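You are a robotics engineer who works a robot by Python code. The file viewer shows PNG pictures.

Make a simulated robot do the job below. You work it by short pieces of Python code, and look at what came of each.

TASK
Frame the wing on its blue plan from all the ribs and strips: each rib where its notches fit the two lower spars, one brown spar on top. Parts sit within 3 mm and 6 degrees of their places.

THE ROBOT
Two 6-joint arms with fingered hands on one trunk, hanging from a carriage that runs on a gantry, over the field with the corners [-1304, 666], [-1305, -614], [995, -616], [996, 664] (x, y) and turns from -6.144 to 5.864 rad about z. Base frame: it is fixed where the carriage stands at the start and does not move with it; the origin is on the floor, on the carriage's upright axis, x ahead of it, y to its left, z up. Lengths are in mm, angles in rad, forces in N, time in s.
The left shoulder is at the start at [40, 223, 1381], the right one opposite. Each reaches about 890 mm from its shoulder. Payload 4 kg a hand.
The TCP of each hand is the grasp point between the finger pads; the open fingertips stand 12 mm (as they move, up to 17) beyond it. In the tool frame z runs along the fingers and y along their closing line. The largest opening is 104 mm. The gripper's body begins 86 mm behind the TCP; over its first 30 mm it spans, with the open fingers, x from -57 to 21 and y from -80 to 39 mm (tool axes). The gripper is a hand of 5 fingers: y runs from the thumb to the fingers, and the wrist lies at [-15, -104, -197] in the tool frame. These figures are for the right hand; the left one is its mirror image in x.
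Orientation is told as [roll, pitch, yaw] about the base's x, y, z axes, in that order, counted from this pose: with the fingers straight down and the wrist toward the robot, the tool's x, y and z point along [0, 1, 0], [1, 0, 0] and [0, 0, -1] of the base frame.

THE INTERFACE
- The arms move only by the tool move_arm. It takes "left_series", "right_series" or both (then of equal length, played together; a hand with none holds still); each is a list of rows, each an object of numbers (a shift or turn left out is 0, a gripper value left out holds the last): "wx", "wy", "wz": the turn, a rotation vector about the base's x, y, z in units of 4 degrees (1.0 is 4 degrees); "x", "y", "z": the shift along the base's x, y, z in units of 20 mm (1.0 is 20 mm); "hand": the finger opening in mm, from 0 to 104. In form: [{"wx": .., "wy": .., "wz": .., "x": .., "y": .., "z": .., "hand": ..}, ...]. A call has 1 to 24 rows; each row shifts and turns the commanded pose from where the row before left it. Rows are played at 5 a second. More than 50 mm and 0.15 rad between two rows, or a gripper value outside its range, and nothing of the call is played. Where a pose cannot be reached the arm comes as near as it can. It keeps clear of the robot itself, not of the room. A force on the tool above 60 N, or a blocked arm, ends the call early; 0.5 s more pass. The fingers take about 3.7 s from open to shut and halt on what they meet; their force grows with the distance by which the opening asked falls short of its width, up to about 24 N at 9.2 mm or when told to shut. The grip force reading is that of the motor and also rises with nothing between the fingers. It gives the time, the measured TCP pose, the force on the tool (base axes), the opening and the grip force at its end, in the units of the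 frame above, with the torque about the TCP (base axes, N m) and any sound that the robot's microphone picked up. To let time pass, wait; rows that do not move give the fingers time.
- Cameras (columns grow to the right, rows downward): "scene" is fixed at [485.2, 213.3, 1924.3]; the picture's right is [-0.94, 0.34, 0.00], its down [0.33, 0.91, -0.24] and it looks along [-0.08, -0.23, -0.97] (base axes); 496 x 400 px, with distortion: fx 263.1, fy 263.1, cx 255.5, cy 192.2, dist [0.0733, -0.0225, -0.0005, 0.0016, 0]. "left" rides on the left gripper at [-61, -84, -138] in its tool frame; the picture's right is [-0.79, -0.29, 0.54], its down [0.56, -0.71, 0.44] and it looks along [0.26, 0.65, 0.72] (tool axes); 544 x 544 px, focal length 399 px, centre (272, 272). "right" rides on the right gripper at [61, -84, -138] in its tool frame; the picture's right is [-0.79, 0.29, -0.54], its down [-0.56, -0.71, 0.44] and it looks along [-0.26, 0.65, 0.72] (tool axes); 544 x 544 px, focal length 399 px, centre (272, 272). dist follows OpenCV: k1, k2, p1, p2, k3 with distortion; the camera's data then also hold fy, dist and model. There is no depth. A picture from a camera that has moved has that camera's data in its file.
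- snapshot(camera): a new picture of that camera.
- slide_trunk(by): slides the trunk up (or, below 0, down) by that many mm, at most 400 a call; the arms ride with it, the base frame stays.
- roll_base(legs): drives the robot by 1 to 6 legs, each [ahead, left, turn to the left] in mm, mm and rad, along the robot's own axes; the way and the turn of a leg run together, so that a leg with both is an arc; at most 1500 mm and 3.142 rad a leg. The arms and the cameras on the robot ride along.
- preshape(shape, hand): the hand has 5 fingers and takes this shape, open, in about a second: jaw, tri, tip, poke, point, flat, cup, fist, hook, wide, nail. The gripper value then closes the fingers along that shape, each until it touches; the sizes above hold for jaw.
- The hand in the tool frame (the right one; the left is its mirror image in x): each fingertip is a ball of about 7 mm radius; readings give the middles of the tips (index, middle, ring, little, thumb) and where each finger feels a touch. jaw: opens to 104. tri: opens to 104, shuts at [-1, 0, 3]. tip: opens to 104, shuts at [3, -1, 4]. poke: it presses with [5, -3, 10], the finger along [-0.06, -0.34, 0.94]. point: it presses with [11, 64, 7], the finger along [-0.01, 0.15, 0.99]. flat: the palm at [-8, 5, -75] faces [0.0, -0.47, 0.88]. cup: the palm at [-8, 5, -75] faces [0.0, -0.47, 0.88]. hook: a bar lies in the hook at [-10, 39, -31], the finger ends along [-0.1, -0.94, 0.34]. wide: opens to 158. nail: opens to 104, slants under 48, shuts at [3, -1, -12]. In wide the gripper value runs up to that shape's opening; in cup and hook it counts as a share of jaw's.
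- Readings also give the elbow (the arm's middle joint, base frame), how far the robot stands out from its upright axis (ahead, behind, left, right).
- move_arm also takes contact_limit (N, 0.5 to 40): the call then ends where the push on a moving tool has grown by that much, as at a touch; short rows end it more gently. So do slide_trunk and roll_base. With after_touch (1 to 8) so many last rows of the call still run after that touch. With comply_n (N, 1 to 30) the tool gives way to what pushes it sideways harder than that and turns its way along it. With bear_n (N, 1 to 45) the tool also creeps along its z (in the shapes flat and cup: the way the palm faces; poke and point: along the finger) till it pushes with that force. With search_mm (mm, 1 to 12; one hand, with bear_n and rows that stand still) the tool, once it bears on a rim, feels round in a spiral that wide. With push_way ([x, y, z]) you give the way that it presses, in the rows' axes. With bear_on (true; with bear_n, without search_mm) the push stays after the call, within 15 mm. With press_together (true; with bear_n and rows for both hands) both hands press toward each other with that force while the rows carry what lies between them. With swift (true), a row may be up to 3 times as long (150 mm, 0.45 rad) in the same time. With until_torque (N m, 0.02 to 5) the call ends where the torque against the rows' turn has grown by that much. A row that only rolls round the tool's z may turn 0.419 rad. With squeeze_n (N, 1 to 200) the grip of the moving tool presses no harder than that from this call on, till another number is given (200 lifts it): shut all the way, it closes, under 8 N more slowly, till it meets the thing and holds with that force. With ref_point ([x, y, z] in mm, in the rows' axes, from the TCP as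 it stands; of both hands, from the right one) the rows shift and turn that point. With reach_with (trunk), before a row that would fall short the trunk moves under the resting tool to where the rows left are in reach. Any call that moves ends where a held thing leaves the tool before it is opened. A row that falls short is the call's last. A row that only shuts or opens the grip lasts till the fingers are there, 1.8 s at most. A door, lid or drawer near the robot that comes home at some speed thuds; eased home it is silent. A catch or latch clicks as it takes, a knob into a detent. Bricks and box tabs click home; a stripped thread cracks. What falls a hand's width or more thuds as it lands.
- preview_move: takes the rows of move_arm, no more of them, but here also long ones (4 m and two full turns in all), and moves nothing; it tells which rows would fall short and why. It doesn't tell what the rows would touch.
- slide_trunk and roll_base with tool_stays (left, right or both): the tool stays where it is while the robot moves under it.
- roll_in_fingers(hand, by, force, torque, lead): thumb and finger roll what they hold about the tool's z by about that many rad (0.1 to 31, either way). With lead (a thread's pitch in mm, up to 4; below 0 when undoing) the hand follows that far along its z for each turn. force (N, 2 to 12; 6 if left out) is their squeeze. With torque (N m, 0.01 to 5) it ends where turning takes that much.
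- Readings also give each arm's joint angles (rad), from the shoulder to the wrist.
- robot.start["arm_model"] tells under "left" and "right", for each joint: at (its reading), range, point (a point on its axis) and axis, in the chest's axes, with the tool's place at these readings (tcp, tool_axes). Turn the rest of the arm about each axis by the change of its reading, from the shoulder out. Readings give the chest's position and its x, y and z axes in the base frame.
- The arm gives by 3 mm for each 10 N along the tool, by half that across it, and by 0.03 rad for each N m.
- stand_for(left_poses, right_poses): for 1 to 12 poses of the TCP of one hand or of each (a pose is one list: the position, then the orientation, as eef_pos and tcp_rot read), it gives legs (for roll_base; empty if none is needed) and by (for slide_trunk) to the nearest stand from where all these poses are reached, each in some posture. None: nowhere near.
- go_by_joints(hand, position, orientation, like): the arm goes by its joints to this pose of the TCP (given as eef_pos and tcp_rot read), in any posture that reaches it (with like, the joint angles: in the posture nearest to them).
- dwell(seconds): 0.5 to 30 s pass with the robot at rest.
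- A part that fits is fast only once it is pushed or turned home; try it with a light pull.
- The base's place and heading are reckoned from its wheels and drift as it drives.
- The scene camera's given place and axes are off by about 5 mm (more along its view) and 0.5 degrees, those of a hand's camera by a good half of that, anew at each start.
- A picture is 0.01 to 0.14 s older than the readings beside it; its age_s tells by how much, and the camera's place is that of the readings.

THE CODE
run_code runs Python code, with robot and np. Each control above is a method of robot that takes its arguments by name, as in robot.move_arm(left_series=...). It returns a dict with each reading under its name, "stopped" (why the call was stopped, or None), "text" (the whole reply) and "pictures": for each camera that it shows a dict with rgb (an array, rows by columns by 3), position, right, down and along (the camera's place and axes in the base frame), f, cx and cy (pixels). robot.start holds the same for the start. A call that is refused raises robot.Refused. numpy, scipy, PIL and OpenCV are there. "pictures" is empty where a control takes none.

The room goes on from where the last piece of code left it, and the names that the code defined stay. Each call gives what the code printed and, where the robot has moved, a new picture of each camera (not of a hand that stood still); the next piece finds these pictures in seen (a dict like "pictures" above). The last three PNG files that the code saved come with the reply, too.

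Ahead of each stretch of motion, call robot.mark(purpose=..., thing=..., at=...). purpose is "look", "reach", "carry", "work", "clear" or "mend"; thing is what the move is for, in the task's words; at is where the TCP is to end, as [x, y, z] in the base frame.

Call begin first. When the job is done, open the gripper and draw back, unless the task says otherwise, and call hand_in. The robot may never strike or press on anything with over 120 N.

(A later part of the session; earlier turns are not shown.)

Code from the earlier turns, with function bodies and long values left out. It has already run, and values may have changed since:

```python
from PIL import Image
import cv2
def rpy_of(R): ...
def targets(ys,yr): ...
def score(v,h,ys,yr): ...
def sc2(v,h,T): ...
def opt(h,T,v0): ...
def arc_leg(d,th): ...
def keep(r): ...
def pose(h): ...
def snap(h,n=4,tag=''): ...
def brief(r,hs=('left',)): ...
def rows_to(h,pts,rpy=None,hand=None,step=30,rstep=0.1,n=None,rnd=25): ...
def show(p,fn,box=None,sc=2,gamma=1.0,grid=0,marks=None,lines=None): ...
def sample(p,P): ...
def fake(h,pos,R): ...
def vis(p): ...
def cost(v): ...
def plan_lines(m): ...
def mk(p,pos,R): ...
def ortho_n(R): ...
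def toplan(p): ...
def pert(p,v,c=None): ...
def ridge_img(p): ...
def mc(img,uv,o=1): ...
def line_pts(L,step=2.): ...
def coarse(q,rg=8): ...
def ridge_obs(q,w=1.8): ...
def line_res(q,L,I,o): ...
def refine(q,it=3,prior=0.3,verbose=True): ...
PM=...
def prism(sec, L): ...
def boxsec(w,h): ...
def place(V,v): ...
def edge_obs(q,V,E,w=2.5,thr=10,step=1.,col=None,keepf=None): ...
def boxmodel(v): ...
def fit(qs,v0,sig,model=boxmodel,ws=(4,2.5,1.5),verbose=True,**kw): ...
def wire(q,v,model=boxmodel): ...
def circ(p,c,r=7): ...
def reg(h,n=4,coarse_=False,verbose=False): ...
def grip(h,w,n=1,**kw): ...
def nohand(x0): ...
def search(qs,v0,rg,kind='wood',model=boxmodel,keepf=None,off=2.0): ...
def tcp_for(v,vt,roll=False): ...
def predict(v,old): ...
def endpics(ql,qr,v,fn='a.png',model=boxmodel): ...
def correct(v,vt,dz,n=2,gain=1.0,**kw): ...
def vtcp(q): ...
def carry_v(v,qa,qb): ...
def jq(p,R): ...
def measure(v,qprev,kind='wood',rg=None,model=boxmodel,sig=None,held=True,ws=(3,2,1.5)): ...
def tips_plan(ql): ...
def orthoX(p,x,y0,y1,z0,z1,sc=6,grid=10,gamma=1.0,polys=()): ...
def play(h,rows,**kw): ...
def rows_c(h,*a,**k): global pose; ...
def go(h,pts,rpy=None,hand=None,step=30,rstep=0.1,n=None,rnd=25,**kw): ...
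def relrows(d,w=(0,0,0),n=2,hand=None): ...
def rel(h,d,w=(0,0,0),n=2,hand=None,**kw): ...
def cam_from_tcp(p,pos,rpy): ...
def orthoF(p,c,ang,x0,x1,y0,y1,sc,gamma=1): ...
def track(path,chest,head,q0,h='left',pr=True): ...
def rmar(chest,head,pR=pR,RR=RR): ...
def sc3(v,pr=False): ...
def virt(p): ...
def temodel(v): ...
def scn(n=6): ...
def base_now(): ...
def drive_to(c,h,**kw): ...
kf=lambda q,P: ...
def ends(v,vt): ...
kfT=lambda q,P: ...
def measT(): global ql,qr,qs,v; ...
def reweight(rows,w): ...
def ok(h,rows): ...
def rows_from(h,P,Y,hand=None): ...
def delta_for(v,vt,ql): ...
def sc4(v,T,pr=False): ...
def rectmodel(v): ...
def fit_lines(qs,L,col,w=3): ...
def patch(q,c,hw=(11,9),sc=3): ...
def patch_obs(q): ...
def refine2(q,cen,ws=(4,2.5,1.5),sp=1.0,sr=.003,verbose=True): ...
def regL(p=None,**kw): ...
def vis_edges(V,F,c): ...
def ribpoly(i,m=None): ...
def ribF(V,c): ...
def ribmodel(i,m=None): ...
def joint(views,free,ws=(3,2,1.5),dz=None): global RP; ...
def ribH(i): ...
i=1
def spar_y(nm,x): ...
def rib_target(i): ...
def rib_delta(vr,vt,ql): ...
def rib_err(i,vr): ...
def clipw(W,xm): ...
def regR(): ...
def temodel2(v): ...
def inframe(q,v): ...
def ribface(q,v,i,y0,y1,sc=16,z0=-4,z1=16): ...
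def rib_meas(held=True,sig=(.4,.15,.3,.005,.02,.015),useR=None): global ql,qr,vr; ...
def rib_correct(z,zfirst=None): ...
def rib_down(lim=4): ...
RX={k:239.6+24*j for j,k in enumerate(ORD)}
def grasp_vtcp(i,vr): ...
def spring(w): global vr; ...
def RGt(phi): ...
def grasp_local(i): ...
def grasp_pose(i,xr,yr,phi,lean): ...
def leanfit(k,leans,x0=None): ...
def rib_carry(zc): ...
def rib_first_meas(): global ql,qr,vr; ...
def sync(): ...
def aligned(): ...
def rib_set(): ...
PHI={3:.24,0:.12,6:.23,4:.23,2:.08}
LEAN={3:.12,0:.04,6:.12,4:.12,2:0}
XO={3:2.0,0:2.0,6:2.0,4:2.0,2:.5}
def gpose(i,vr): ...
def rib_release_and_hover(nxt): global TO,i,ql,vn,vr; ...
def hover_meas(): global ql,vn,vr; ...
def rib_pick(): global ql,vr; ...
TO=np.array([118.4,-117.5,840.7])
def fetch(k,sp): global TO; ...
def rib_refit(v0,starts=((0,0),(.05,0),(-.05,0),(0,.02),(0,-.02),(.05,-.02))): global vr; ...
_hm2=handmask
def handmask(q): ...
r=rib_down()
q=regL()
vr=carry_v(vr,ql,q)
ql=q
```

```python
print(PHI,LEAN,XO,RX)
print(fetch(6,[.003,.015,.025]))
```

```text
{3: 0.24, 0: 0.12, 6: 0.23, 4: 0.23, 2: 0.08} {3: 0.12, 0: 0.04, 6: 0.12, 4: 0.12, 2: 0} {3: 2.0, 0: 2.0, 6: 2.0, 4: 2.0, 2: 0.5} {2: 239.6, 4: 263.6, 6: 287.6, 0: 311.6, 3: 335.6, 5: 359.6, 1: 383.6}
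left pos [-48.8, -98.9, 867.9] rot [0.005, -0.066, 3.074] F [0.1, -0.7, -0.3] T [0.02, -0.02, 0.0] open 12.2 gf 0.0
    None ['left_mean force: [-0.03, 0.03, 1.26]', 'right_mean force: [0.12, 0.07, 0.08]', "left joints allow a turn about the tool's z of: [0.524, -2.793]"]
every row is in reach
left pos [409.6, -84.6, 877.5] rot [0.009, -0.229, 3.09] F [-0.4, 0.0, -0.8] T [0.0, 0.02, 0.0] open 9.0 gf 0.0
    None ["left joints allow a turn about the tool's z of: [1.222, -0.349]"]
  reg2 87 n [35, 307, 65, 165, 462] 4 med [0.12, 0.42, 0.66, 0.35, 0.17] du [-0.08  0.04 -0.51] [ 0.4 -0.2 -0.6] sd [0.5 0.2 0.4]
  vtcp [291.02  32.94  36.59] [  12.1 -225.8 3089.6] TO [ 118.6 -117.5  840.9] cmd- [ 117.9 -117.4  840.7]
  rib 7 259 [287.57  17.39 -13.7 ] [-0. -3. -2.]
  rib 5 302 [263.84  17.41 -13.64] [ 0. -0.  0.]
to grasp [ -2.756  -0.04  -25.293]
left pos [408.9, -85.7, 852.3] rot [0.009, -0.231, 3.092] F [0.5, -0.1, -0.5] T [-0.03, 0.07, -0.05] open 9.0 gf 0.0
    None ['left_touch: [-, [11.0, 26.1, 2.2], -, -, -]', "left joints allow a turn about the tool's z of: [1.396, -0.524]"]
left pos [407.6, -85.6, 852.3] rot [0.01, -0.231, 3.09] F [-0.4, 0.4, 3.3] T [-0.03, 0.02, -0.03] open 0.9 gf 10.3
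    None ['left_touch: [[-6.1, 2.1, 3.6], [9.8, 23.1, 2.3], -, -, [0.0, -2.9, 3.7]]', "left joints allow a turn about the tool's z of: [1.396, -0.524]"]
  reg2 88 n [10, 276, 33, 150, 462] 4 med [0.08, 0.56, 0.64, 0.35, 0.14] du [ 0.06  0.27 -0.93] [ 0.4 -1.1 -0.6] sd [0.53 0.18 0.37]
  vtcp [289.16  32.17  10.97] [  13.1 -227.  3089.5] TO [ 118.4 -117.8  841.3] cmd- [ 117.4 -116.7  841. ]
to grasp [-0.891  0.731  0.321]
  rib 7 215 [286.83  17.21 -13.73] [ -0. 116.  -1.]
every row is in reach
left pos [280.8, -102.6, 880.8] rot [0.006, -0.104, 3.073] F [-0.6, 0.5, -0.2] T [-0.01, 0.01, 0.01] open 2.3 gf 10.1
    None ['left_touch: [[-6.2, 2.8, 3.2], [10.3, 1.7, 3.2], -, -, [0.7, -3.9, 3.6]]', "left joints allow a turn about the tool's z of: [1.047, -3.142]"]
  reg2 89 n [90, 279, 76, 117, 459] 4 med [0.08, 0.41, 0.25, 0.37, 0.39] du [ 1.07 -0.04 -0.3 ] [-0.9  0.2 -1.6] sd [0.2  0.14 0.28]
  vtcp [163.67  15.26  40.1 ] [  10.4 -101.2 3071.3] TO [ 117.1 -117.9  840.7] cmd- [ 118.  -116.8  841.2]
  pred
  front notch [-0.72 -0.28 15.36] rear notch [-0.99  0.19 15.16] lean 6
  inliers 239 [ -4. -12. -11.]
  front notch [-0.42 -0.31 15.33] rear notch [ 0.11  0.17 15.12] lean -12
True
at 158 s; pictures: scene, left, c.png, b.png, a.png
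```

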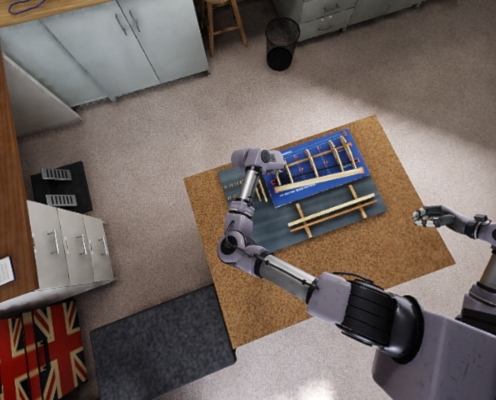

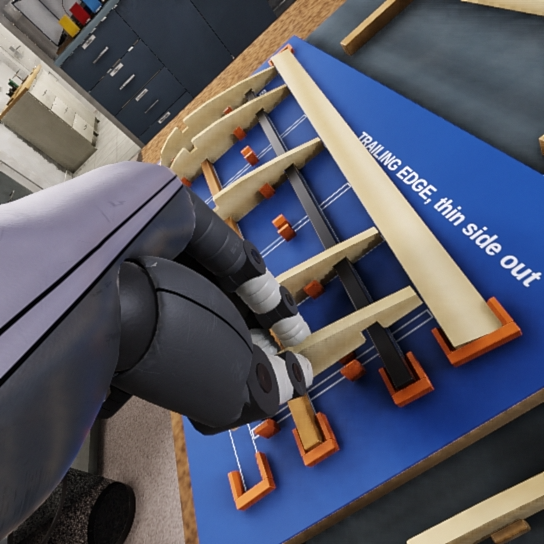

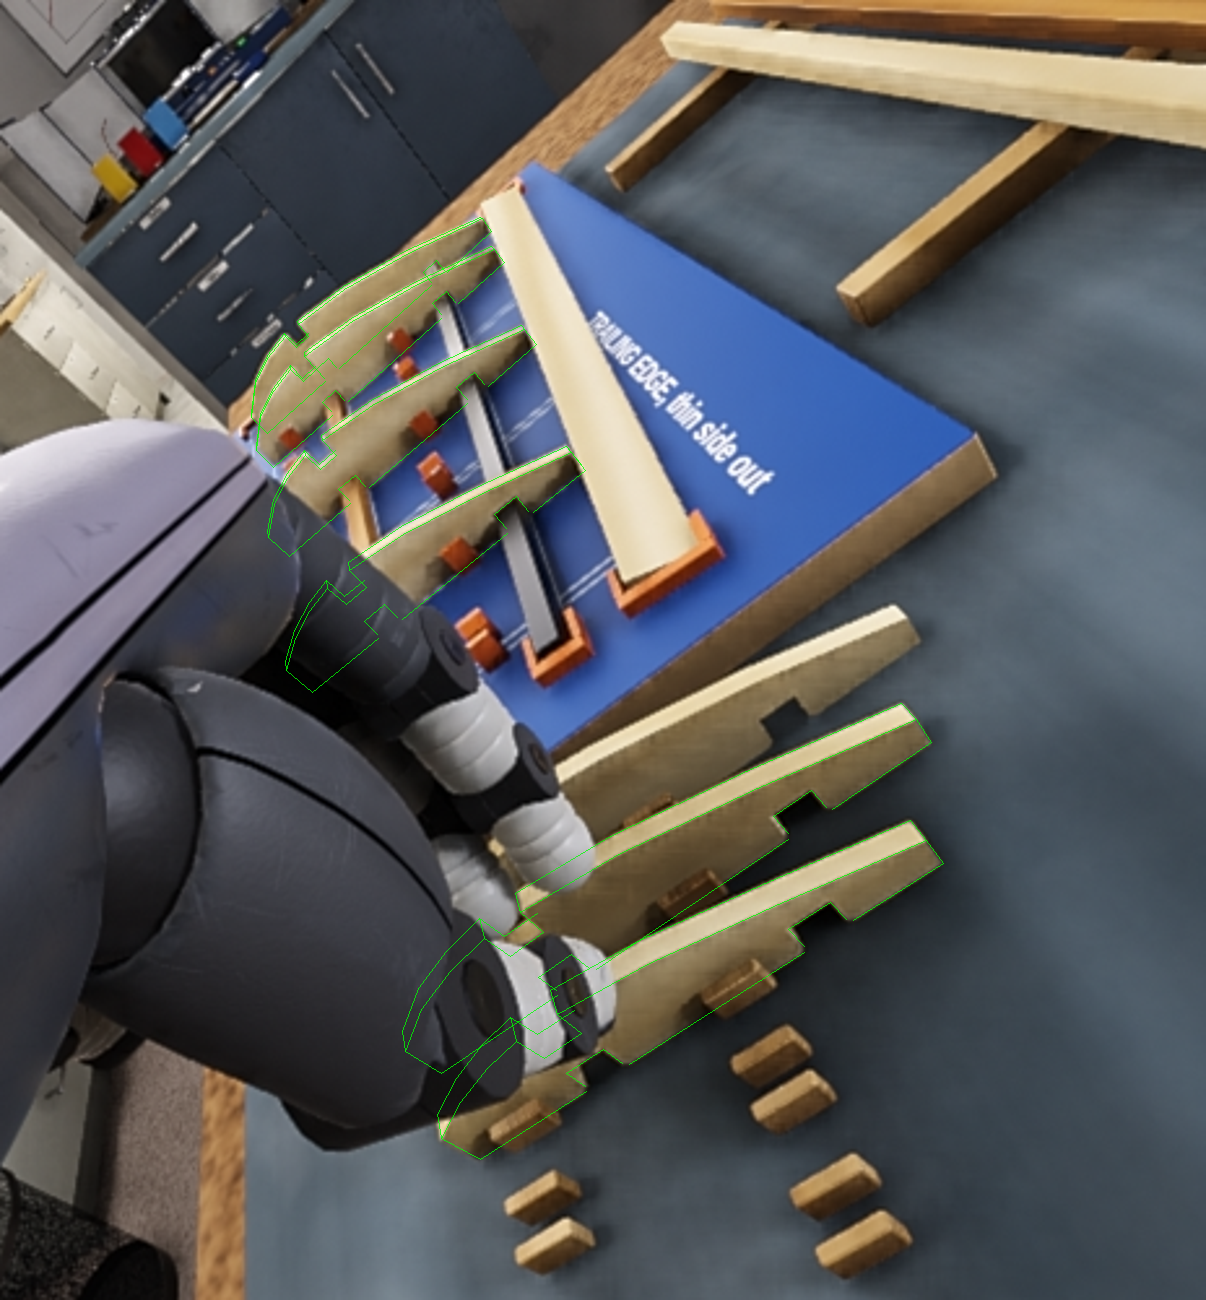

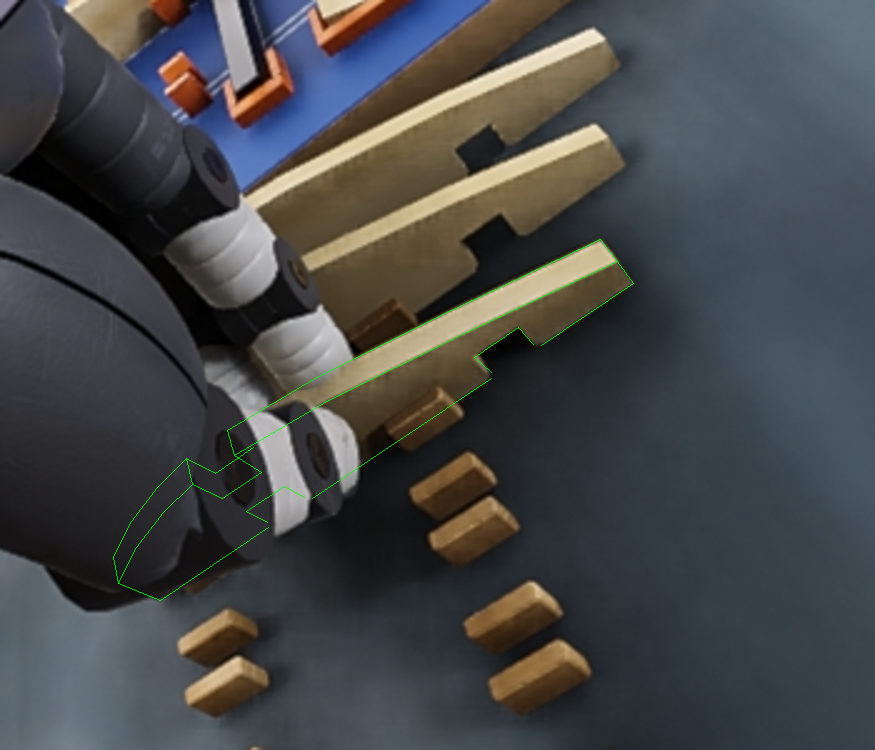

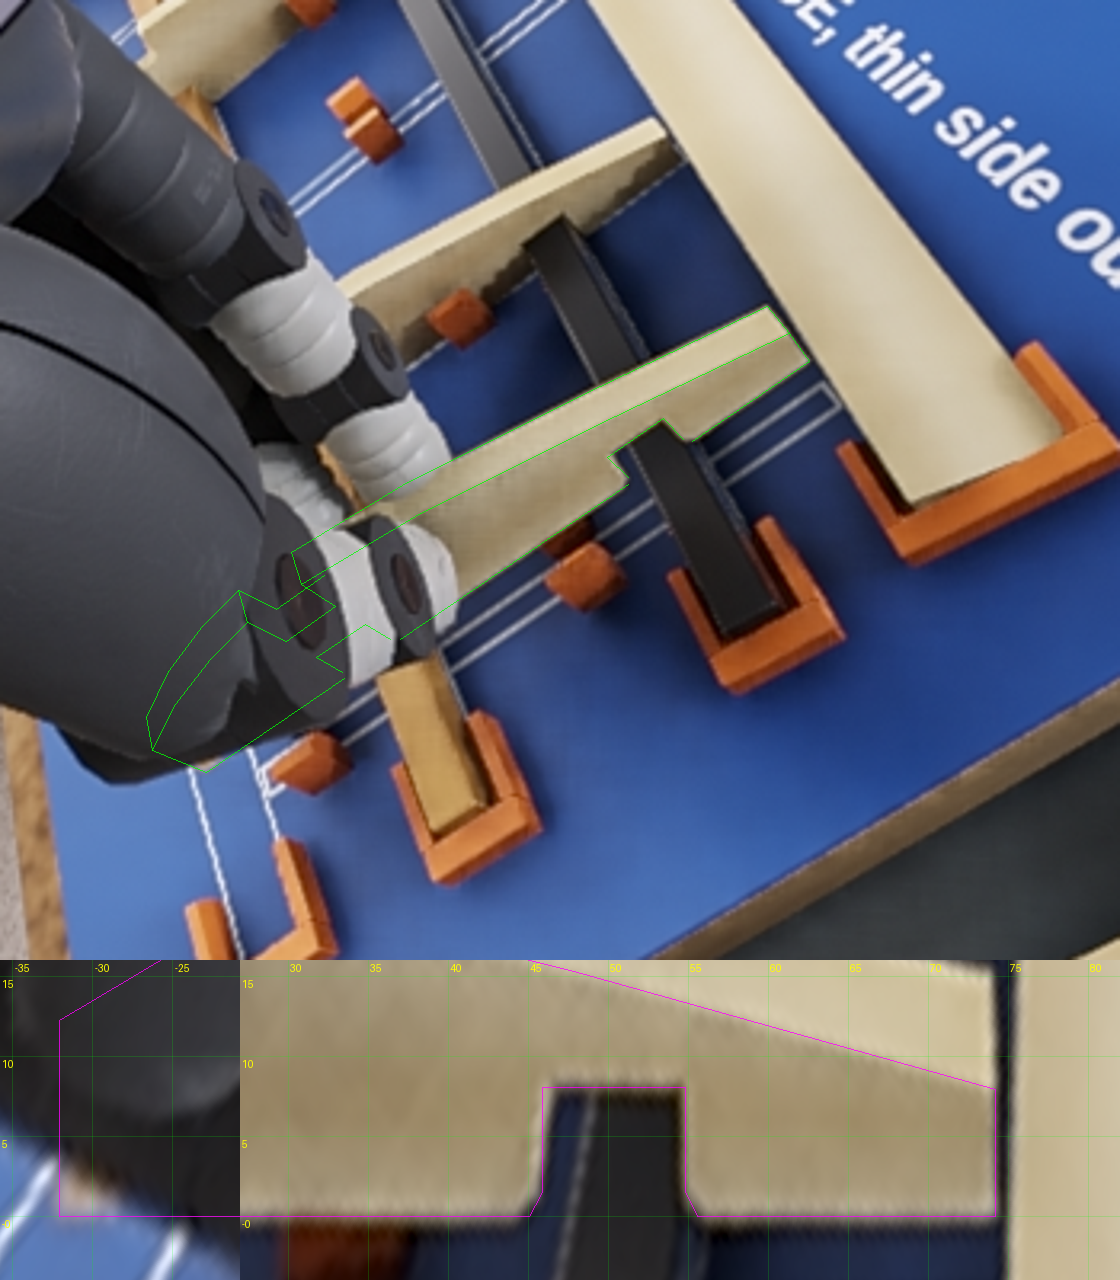

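```python
rib_set()
```

```text
cmd [ 0.56 -0.04 -4.96] [ 4.2 11.9 10.6]
left pos [284.0, -101.9, 876.3] rot [0.002, -0.109, 3.08] F [-0.1, -0.3, -0.1] T [-0.02, -0.03, 0.0] open 2.3 gf 9.7
    None ['left_touch: [[-6.4, 3.8, 2.7], [10.5, 1.9, 3.2], -, -, [1.0, -2.6, 2.6]]', "left joints allow a turn about the tool's z of: [1.047, -3.142]"]
  reg2 90 n [86, 279, 76, 134, 458] 4 med [0.1, 0.31, 0.24, 0.42, 0.39] du [-0.9  -1.17 -0.51] [-1.9  1.6  0.1] sd [0.21 0.14 0.27]
  vtcp [164.9   14.83  35.39] [   7.5 -107.5 3079.9] TO [ 119.1 -116.7  840.9] cmd- [ 117.8 -116.7  840.8]
  pred
  front notch [ 0.78 -0.65 10.56] rear notch [ 0.9  -0.17 10.52] lean -6
fit [165.63  -0.2   10.58] rpy mrad [-0.9  3.1 -2.6] [] [217] rms 0.13
  front notch [ 0.63 -0.68 10.58] rear notch [ 0.77 -0.2  10.53] lean 3
left pos [281.5, -103.1, 864.8] rot [0.002, -0.109, 3.08] F [-0.2, -0.2, 1.1] T [0.01, 0.01, 0.0] open 2.5 gf 10.3
    stopped in row 8 (left hand): the force on the tool changed by as much as was asked; the commanded pose now lies on the row's line, as far along as the tool got ['left_touch: [[-6.0, 3.1, 3.0], [9.6, 2.0, 3.4], -, -, [-0.4, -3.3, 2.7]]', "left joints allow a turn about the tool's z of: [1.047, -3.142]", "stopped in row 8 (left hand): the force on the tool changed by as much as was asked; the commanded pose now lies on the row's line, as far along as the tool got"]
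  reg2 91 n [78, 287, 72, 134, 459] 4 med [0.08, 0.41, 0.16, 0.27, 0.39] du [0.16 0.51 0.02] [-1.9  2.5  0. ] sd [0.22 0.12 0.32]
  vtcp [163.46  15.31  24.42] [   7.6 -108.4 3079.8] TO [ 118.  -118.4  840.4] cmd- [ 118.  -118.4  840.4]
  pred
  front notch [-0.83 -0.2  -0.39] rear notch [-0.69  0.27 -0.43] lean 4
fit [164.4    0.33  -0.42] rpy mrad [ -0.4 -13.7   1. ] [] [188] rms 0.21
  front notch [-0.6  -0.14 -0.42] rear notch [-0.65  0.34 -0.44] lean -14
at 162 s; pictures: scene, left, a.png
```

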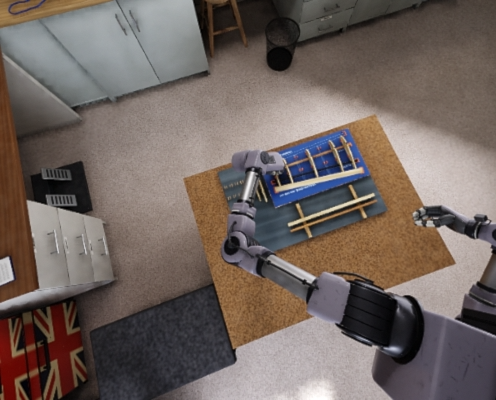

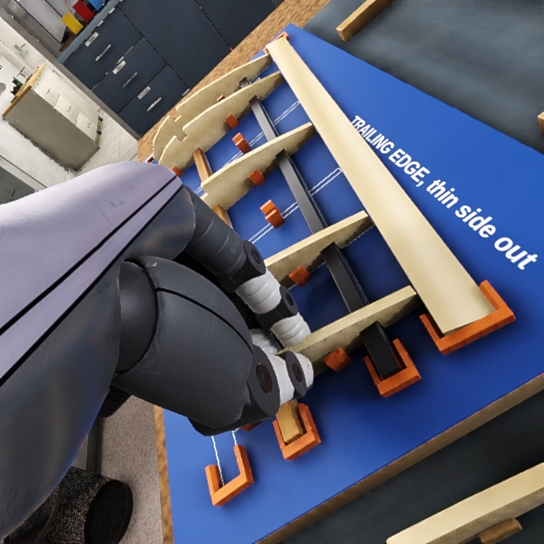

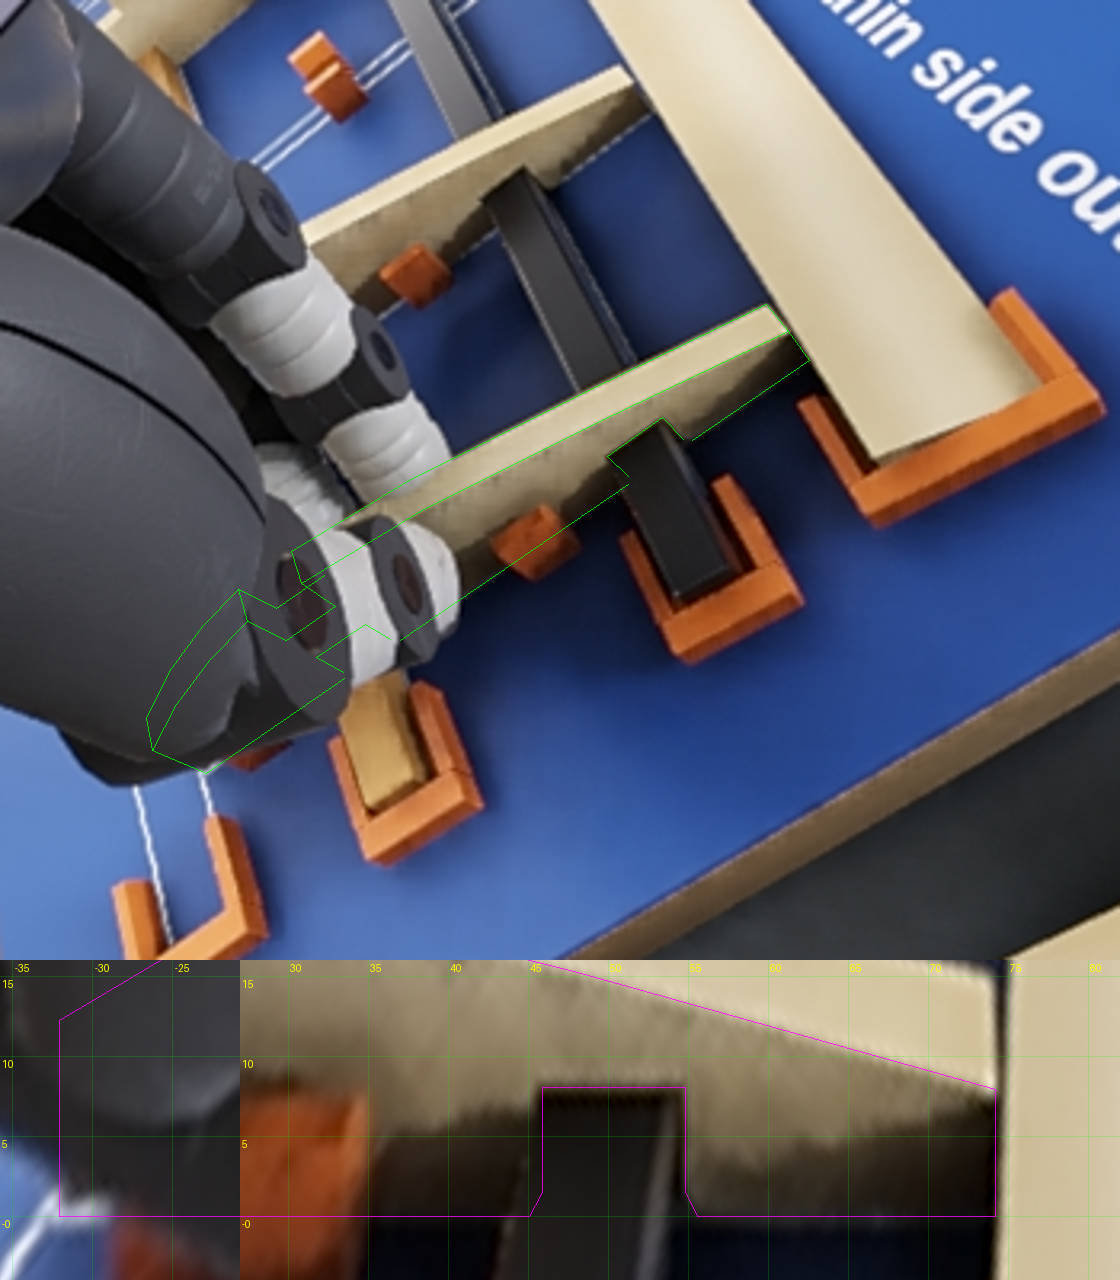

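```python
print(fetch(4,[.001,.012,.018]))
```

```text
left pos [281.5, -103.0, 864.4] rot [0.002, -0.109, 3.08] F [-0.1, 0.1, 0.2] T [0.0, 0.02, -0.02] open 12.0 gf 0.1
    None ['left_mean force: [-0.1, 0.23, 0.55]', 'right_mean force: [0.05, 0.24, 0.37]', "left joints allow a turn about the tool's z of: [1.047, -3.142]"]
every row is in reach
left pos [386.0, -81.6, 879.7] rot [0.01, -0.23, 3.089] F [-0.3, 0.0, -0.2] T [-0.01, 0.02, -0.02] open 7.5 gf 0.1
    None ["left joints allow a turn about the tool's z of: [1.222, -0.349]"]
  reg2 92 n [37, 303, 63, 162, 461] 4 med [0.19, 0.4, 0.48, 0.33, 0.14] du [ 0.07  0.22 -0.41] [0.2 0.4 1.4] sd [0.48 0.19 0.4 ]
  vtcp [267.57  36.12  38.89] [  13.3 -227.4 3090.4] TO [ 118.4 -117.7  840.8] cmd- [ 117.6 -119.3  840.8]
  rib 5 302 [263.61  17.2  -13.66] [ 0. -3. -2.]
  rib 3 335 [239.76  17.24 -13.62] [ 1.  2. -2.]
to grasp [ -2.983  -2.109 -25.204]
left pos [385.2, -83.1, 853.7] rot [0.01, -0.23, 3.089] F [-0.2, 0.2, 0.8] T [0.02, 0.02, -0.01] open 7.6 gf 0.1
    None ['left_touch: [-, [11.3, 25.5, 2.2], -, -, -]', "left joints allow a turn about the tool's z of: [1.396, -0.524]"]
left pos [384.1, -84.0, 853.4] rot [0.011, -0.228, 3.089] F [-0.3, 0.1, 1.5] T [0.02, 0.01, 0.01] open 0.0 gf 9.8
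    None ['left_touch: [[-5.7, 2.8, 3.8], [10.2, 0.6, 4.2], -, -, [-0.2, -2.8, 3.9]]', "left joints allow a turn about the tool's z of: [1.396, -0.524]"]
  reg2 93 n [21, 278, 24, 138, 461] 4 med [0.11, 0.63, 0.72, 0.29, 0.18] du [-0.44 -0.19  0.43] [0.8 1.3 1.6] sd [0.51 0.16 0.37]
  vtcp [265.16  33.31  13.43] [  13.7 -226.4 3090.8] TO [ 118.9 -117.3  840. ] cmd- [ 117.4 -118.6  841.1]
to grasp [-0.572  0.701  0.257]
  rib 5 279 [262.8   17.29 -13.52] [ -0. 113.   1.]
every row is in reach
left pos [173.3, -100.3, 883.9] rot [0.008, -0.106, 3.079] F [0.3, -0.2, 1.2] T [-0.01, -0.01, -0.02] open 0.4 gf 10.0
    None ['left_touch: [[-5.9, 2.9, 3.8], [10.1, 0.9, 3.1], -, -, [1.1, -3.3, 2.7]]', "left joints allow a turn about the tool's z of: [1.047, -3.142]"]
  reg2 94 n [136, 198, 58, 114, 360] 1 med [0.05, 0.3, 1.01, 0.39, 0.26] du [-0.61 -1.3  -0.72] [-1.   2.1 -0.6] sd [0.12 0.13 0.13]
  vtcp [54.49 16.3  42.78] [  12.7 -105.  3078.3] TO [ 118.8 -116.6  841.1] cmd- [ 117.2 -118.8  840.8]
  pred
  front notch [ 0.25 -0.13 15.84] rear notch [-0.08  0.22 15.44] lean 4
  inliers 302 [-10.  -9.  13.]
  front notch [ 0.84 -0.27 16.02] rear notch [ 0.09  0.08 15.41] lean -9
True
at 172 s; pictures: scene, left, c.png, b.png, a.png
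```

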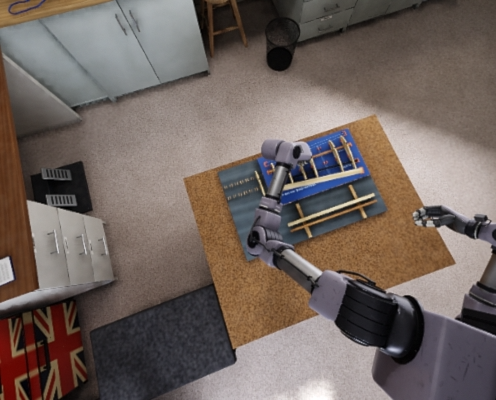

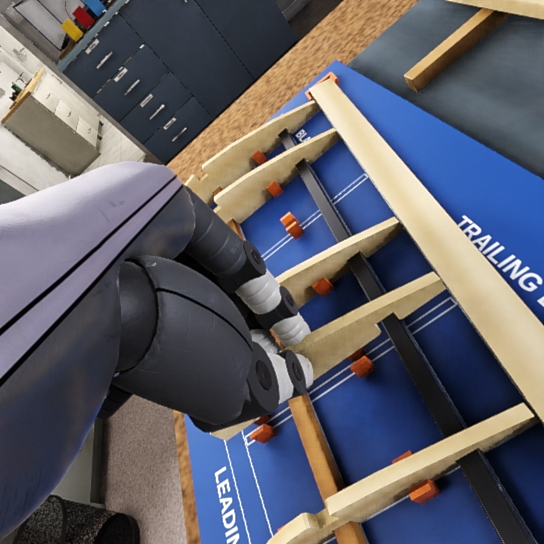

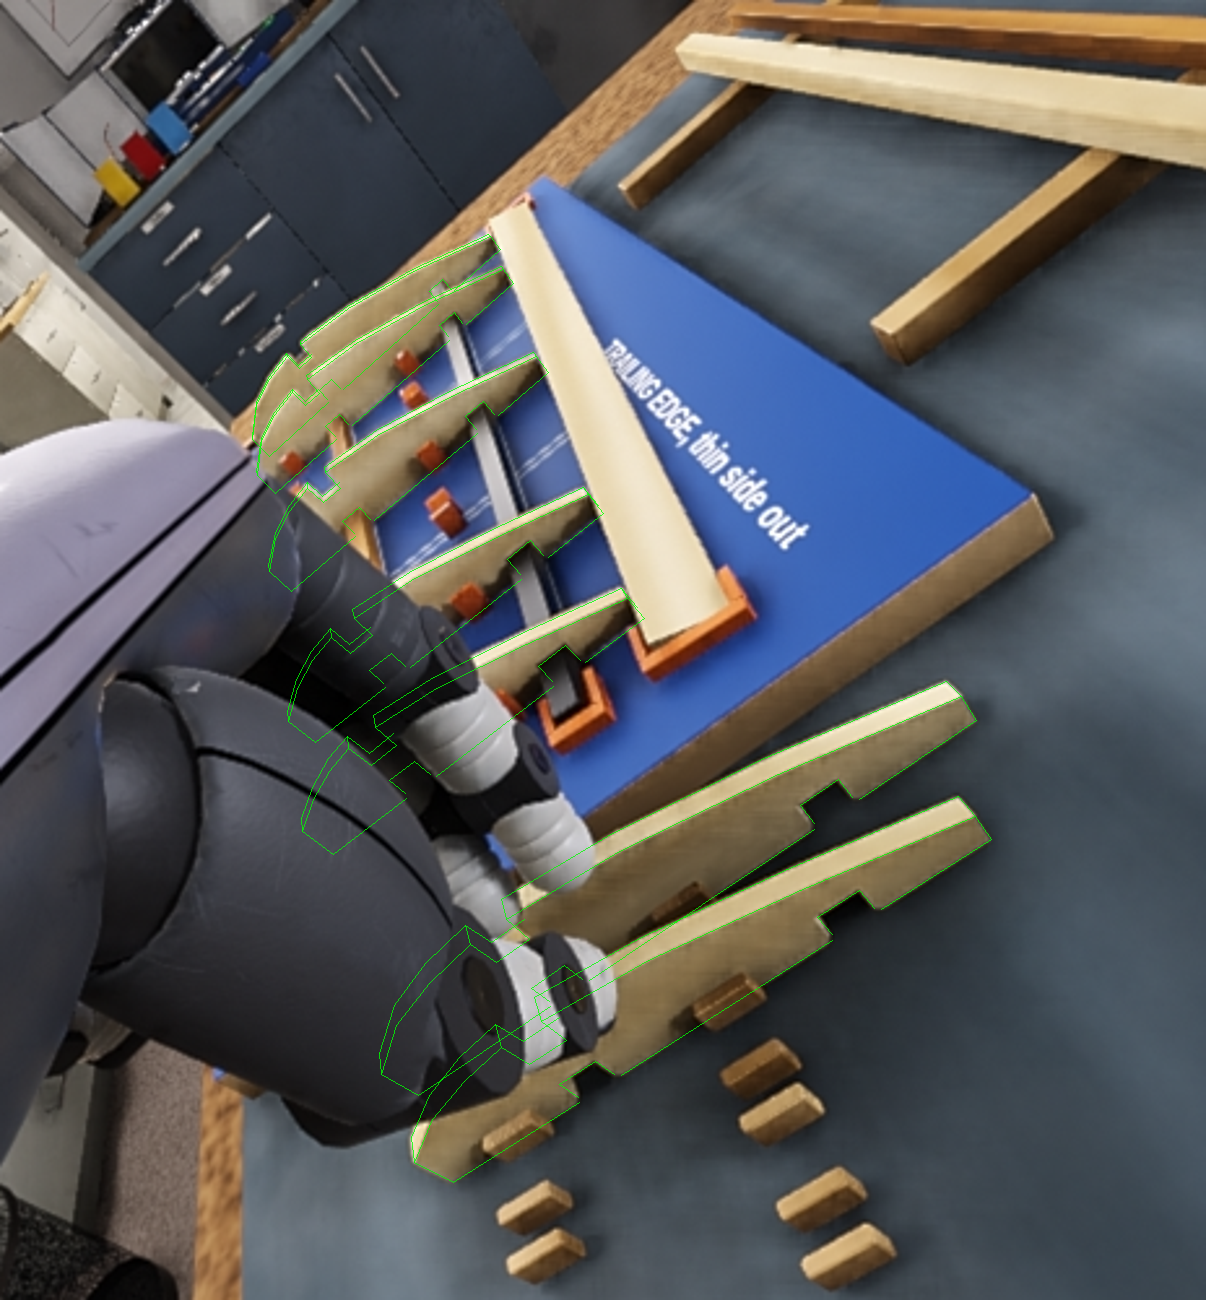

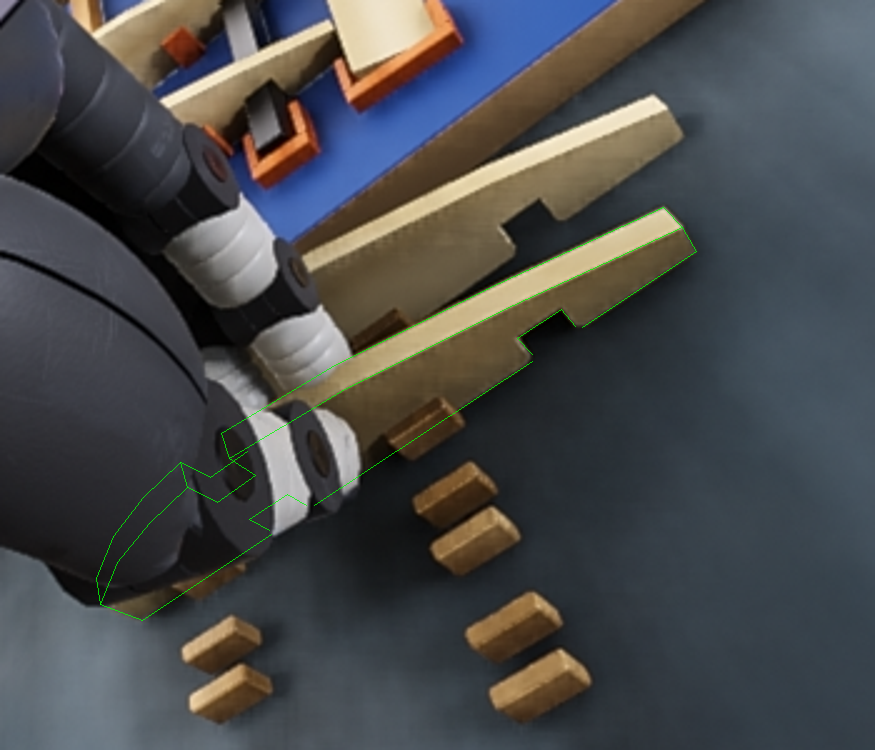

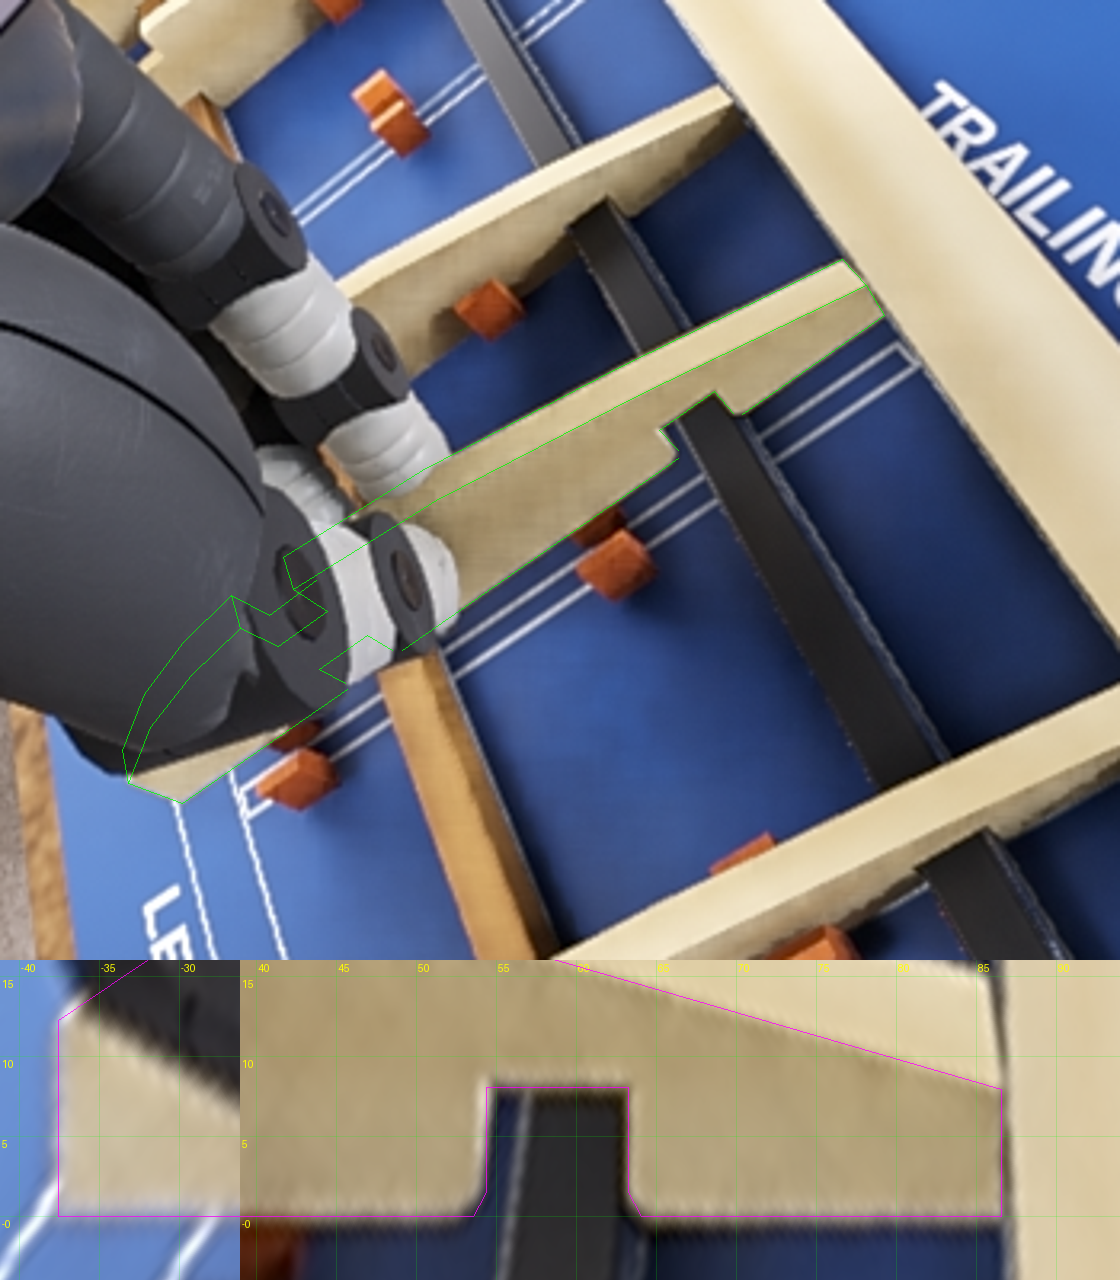

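```python
rib_set()
```

```text
cmd [-0.39 -0.17 -5.54] [ 10.2   8.9 -12.7]
left pos [173.1, -100.6, 876.9] rot [-0.004, -0.118, 3.063] F [-1.1, 0.2, -0.4] T [-0.01, 0.0, -0.02] open 0.4 gf 10.0
    None ['left_touch: [[-5.8, 3.3, 3.8], [10.0, 1.5, 3.0], -, -, [0.9, -2.7, 3.5]]', "left joints allow a turn about the tool's z of: [1.047, -3.142]"]
  reg2 95 n [114, 194, 53, 97, 362] 1 med [0.05, 0.37, 1.06, 0.36, 0.24] du [-0.45 -0.87  0.69] [-0.1  1.8  0.3] sd [0.17 0.14 0.13]
  vtcp [54.45 16.43 37.19] [  -0.3 -116.8 3063.2] TO [ 118.7 -117.   839.7] cmd- [ 117.8 -118.1  841. ]
  pred
  front notch [ 0.23  0.21 10.2 ] rear notch [ 0.46  0.57 10.4 ] lean 2
fit [55.21  0.42 10.28] rpy mrad [ 3.   6.8 -3.6] [] [285] rms 0.13
  front notch [ 0.21  0.18 10.28] rear notch [ 0.42  0.53 10.46] lean 7
left pos [172.5, -102.0, 867.9] rot [-0.002, -0.118, 3.063] F [-0.1, 0.8, 3.4] T [-0.03, 0.01, -0.03] open 0.0 gf 9.6
    None ['left_touch: [[-5.9, 3.7, 4.6], [9.9, 1.3, 3.6], -, -, [0.8, -2.5, 3.3]]', "left joints allow a turn about the tool's z of: [1.047, -3.316]"]
  reg2 96 n [112, 191, 45, 91, 363] 1 med [0.06, 0.48, 0.95, 0.27, 0.25] du [-0.31 -0.31 -0.25] [ 0.4  2.  -0. ] sd [0.16 0.12 0.12]
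  vtcp [53.99 15.59 27.25] [   1.2 -117.  3063. ] TO [ 118.5 -117.6  840.7] cmd- [ 118.1 -117.5  838.6]
  pred
  front notch [-0.26 -0.7   0.36] rear notch [-0.05 -0.35  0.44] lean 7
fit [55.12 -0.34  0.22] rpy mrad [  3.6 -15.1  -1.2] [] [272] rms 0.24
  front notch [ 0.12 -0.59  0.22] rear notch [ 0.19 -0.23  0.43] lean -15
at 175 s; pictures: scene, left, a.png
```

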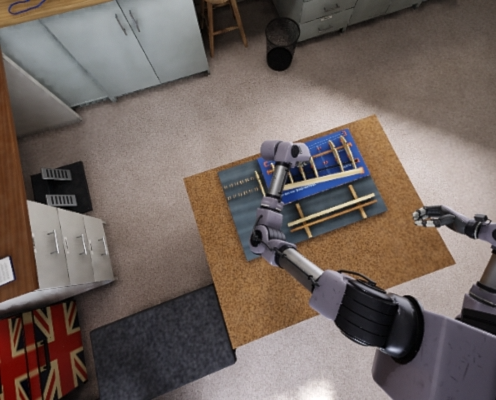

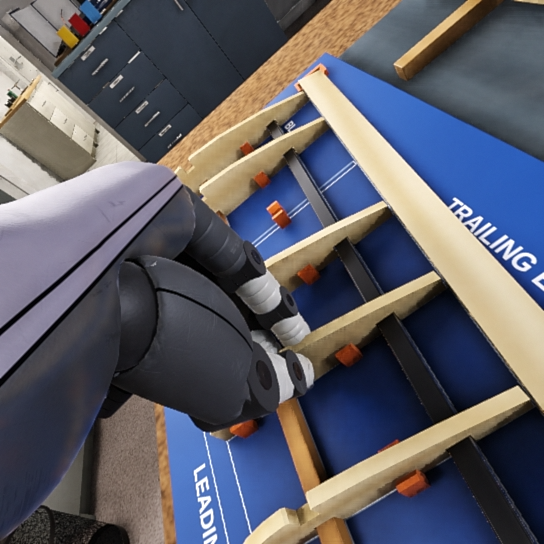

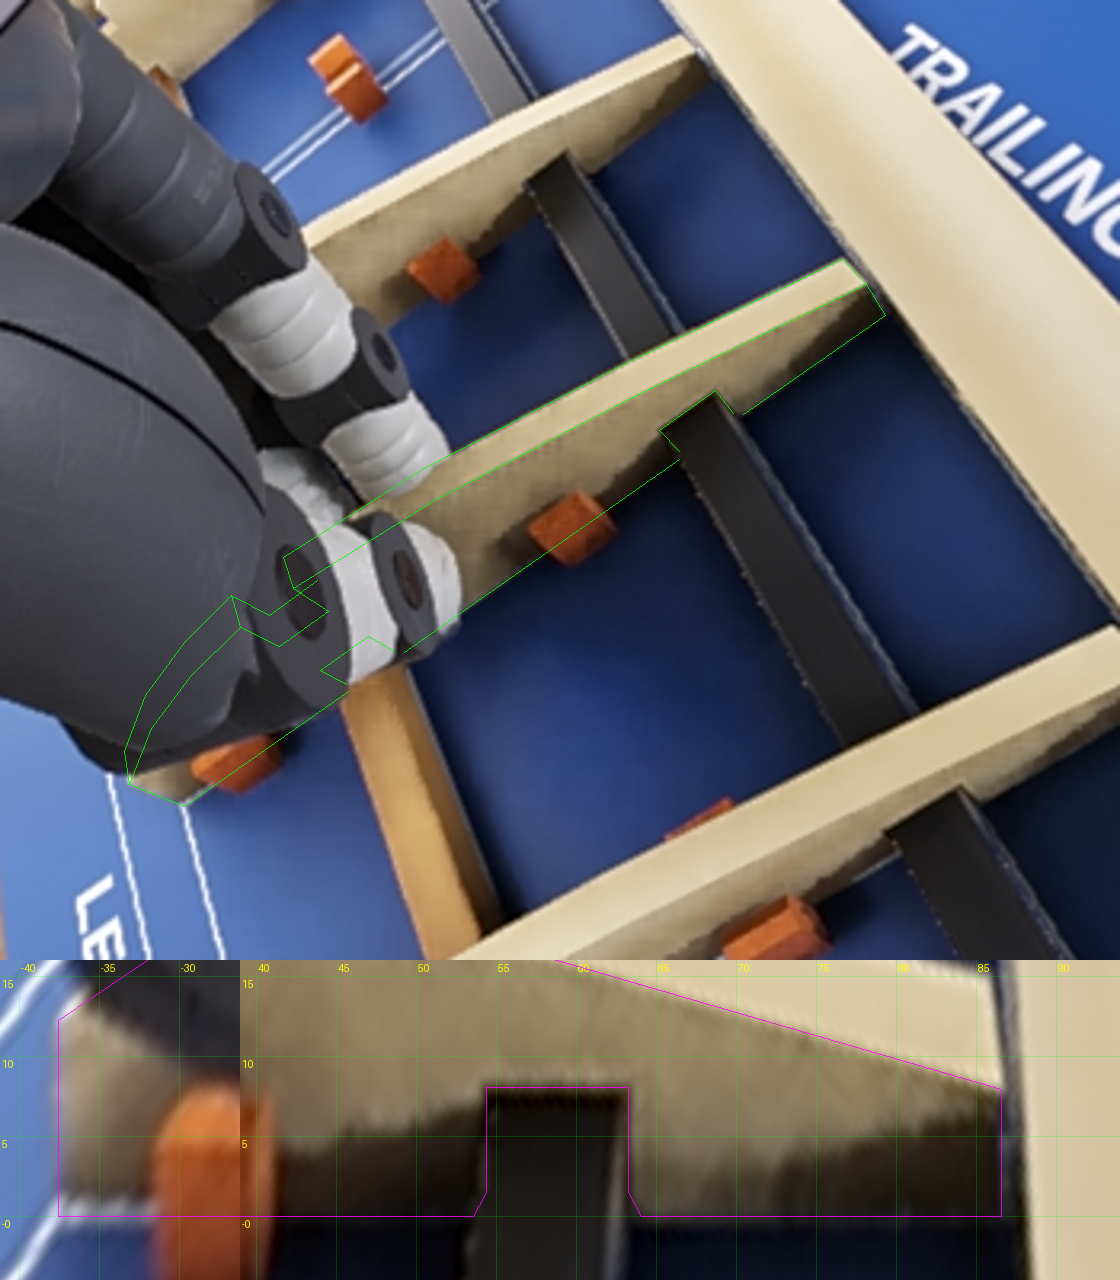

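```python
print(fetch(2,[.008,.012,.025]))
```

```text
left pos [172.0, -102.2, 864.2] rot [-0.004, -0.118, 3.063] F [0.0, -0.7, 0.2] T [-0.01, 0.0, 0.01] open 10.9 gf 0.1
    None ['left_mean force: [0.15, 0.26, 0.86]', 'right_mean force: [0.05, 0.04, -0.07]', "left joints allow a turn about the tool's z of: [1.047, -3.316]"]
every row is in reach
left pos [356.1, -80.9, 879.1] rot [0.01, -0.084, 3.092] F [0.3, 0.0, -0.1] T [0.02, -0.02, -0.02] open 8.1 gf 0.1
    None ["left joints allow a turn about the tool's z of: [1.047, -0.349]"]
  reg2 97 n [11, 300, 71, 113, 462] 4 med [0.06, 0.48, 0.35, 0.29, 0.16] du [ 0.08  0.04 -0.04] [ 0.2  0.8 -2. ] sd [0.4  0.15 0.41]
  vtcp [237.68  36.64  38.66] [  13.3  -81.8 3090. ] TO [ 118.4 -117.5  840.4] cmd- [ 119.4 -118.3  841. ]
  rib 3 362 [239.33  17.2  -13.67] [ 0.  4. -2.]
to grasp [ -0.009  -1.13  -24.979]
left pos [357.0, -82.7, 854.4] rot [0.01, -0.084, 3.092] F [-0.6, -0.7, -0.6] T [0.01, 0.0, -0.01] open 8.1 gf 0.1
    None ["left joints allow a turn about the tool's z of: [1.222, -0.524]"]
left pos [357.4, -82.9, 854.7] rot [0.01, -0.082, 3.092] F [-0.8, -0.1, -0.2] T [0.0, 0.03, 0.04] open 0.0 gf 10.5
    None ['left_touch: [[-5.8, 2.2, 3.7], [10.6, 2.2, 4.2], -, -, [1.8, -2.5, 2.9]]', "left joints allow a turn about the tool's z of: [1.222, -0.524]"]
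  reg2 98 n [29, 311, 61, 99, 462] 4 med [0.19, 0.47, 0.41, 0.32, 0.17] du [ 0.2   0.94 -0.05] [-0.2  1.2 -1.7] sd [0.41 0.13 0.37]
  vtcp [239.1   35.54  14.25] [  13.8  -80.2 3090.3] TO [ 118.3 -118.4  840.4] cmd- [ 118.3 -118.4  840.4]
to grasp [-1.427 -0.025 -0.576]
  rib 3 358 [239.76  17.12 -13.4 ] [ 3.  2. 11.]
every row is in reach
left pos [63.8, -99.8, 882.5] rot [0.012, -0.067, 3.058] F [0.8, -0.3, 0.1] T [-0.01, -0.02, 0.0] open 0.0 gf 9.8
    None ['left_touch: [[-5.6, 2.9, 4.5], [9.7, 2.1, 4.0], -, -, [1.5, -2.2, 2.9]]', "left joints allow a turn about the tool's z of: [1.222, -3.84]"]
  reg2 99 n [77, 156, 50, 42, 137] 0 med [0.08, 0.32, 0.54, 0.99, 0.13] du [-0.88  0.07  0.38] [-1.5  0.4  3.4] sd [0.16 0.17 0.16]
  vtcp [-55.28  18.17  42.48] [  17.1  -64.2 3061.4] TO [ 119.1 -118.   840. ] cmd- [ 118.  -118.1  841.1]
  pred
  front notch [ 0.49 -0.23 14.77] rear notch [-0.03  0.   15.2 ] lean -2
  reg2 100 n [63, 161, 133, 97, 254] 0 med [0.08, 0.71, 0.28, 0.37, 0.28] du [0.05 0.01 0.05] [-0.3  0.  -0. ] sd [0.29 0.23 0.19]
  inliers 365 [ -1. -15.  -7.]
  front notch [ 0.41 -0.44 14.7 ] rear notch [ 0.87 -0.2  14.63] lean -15
True
at 187 s; pictures: scene, left, c.png, b.png, a.png
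```

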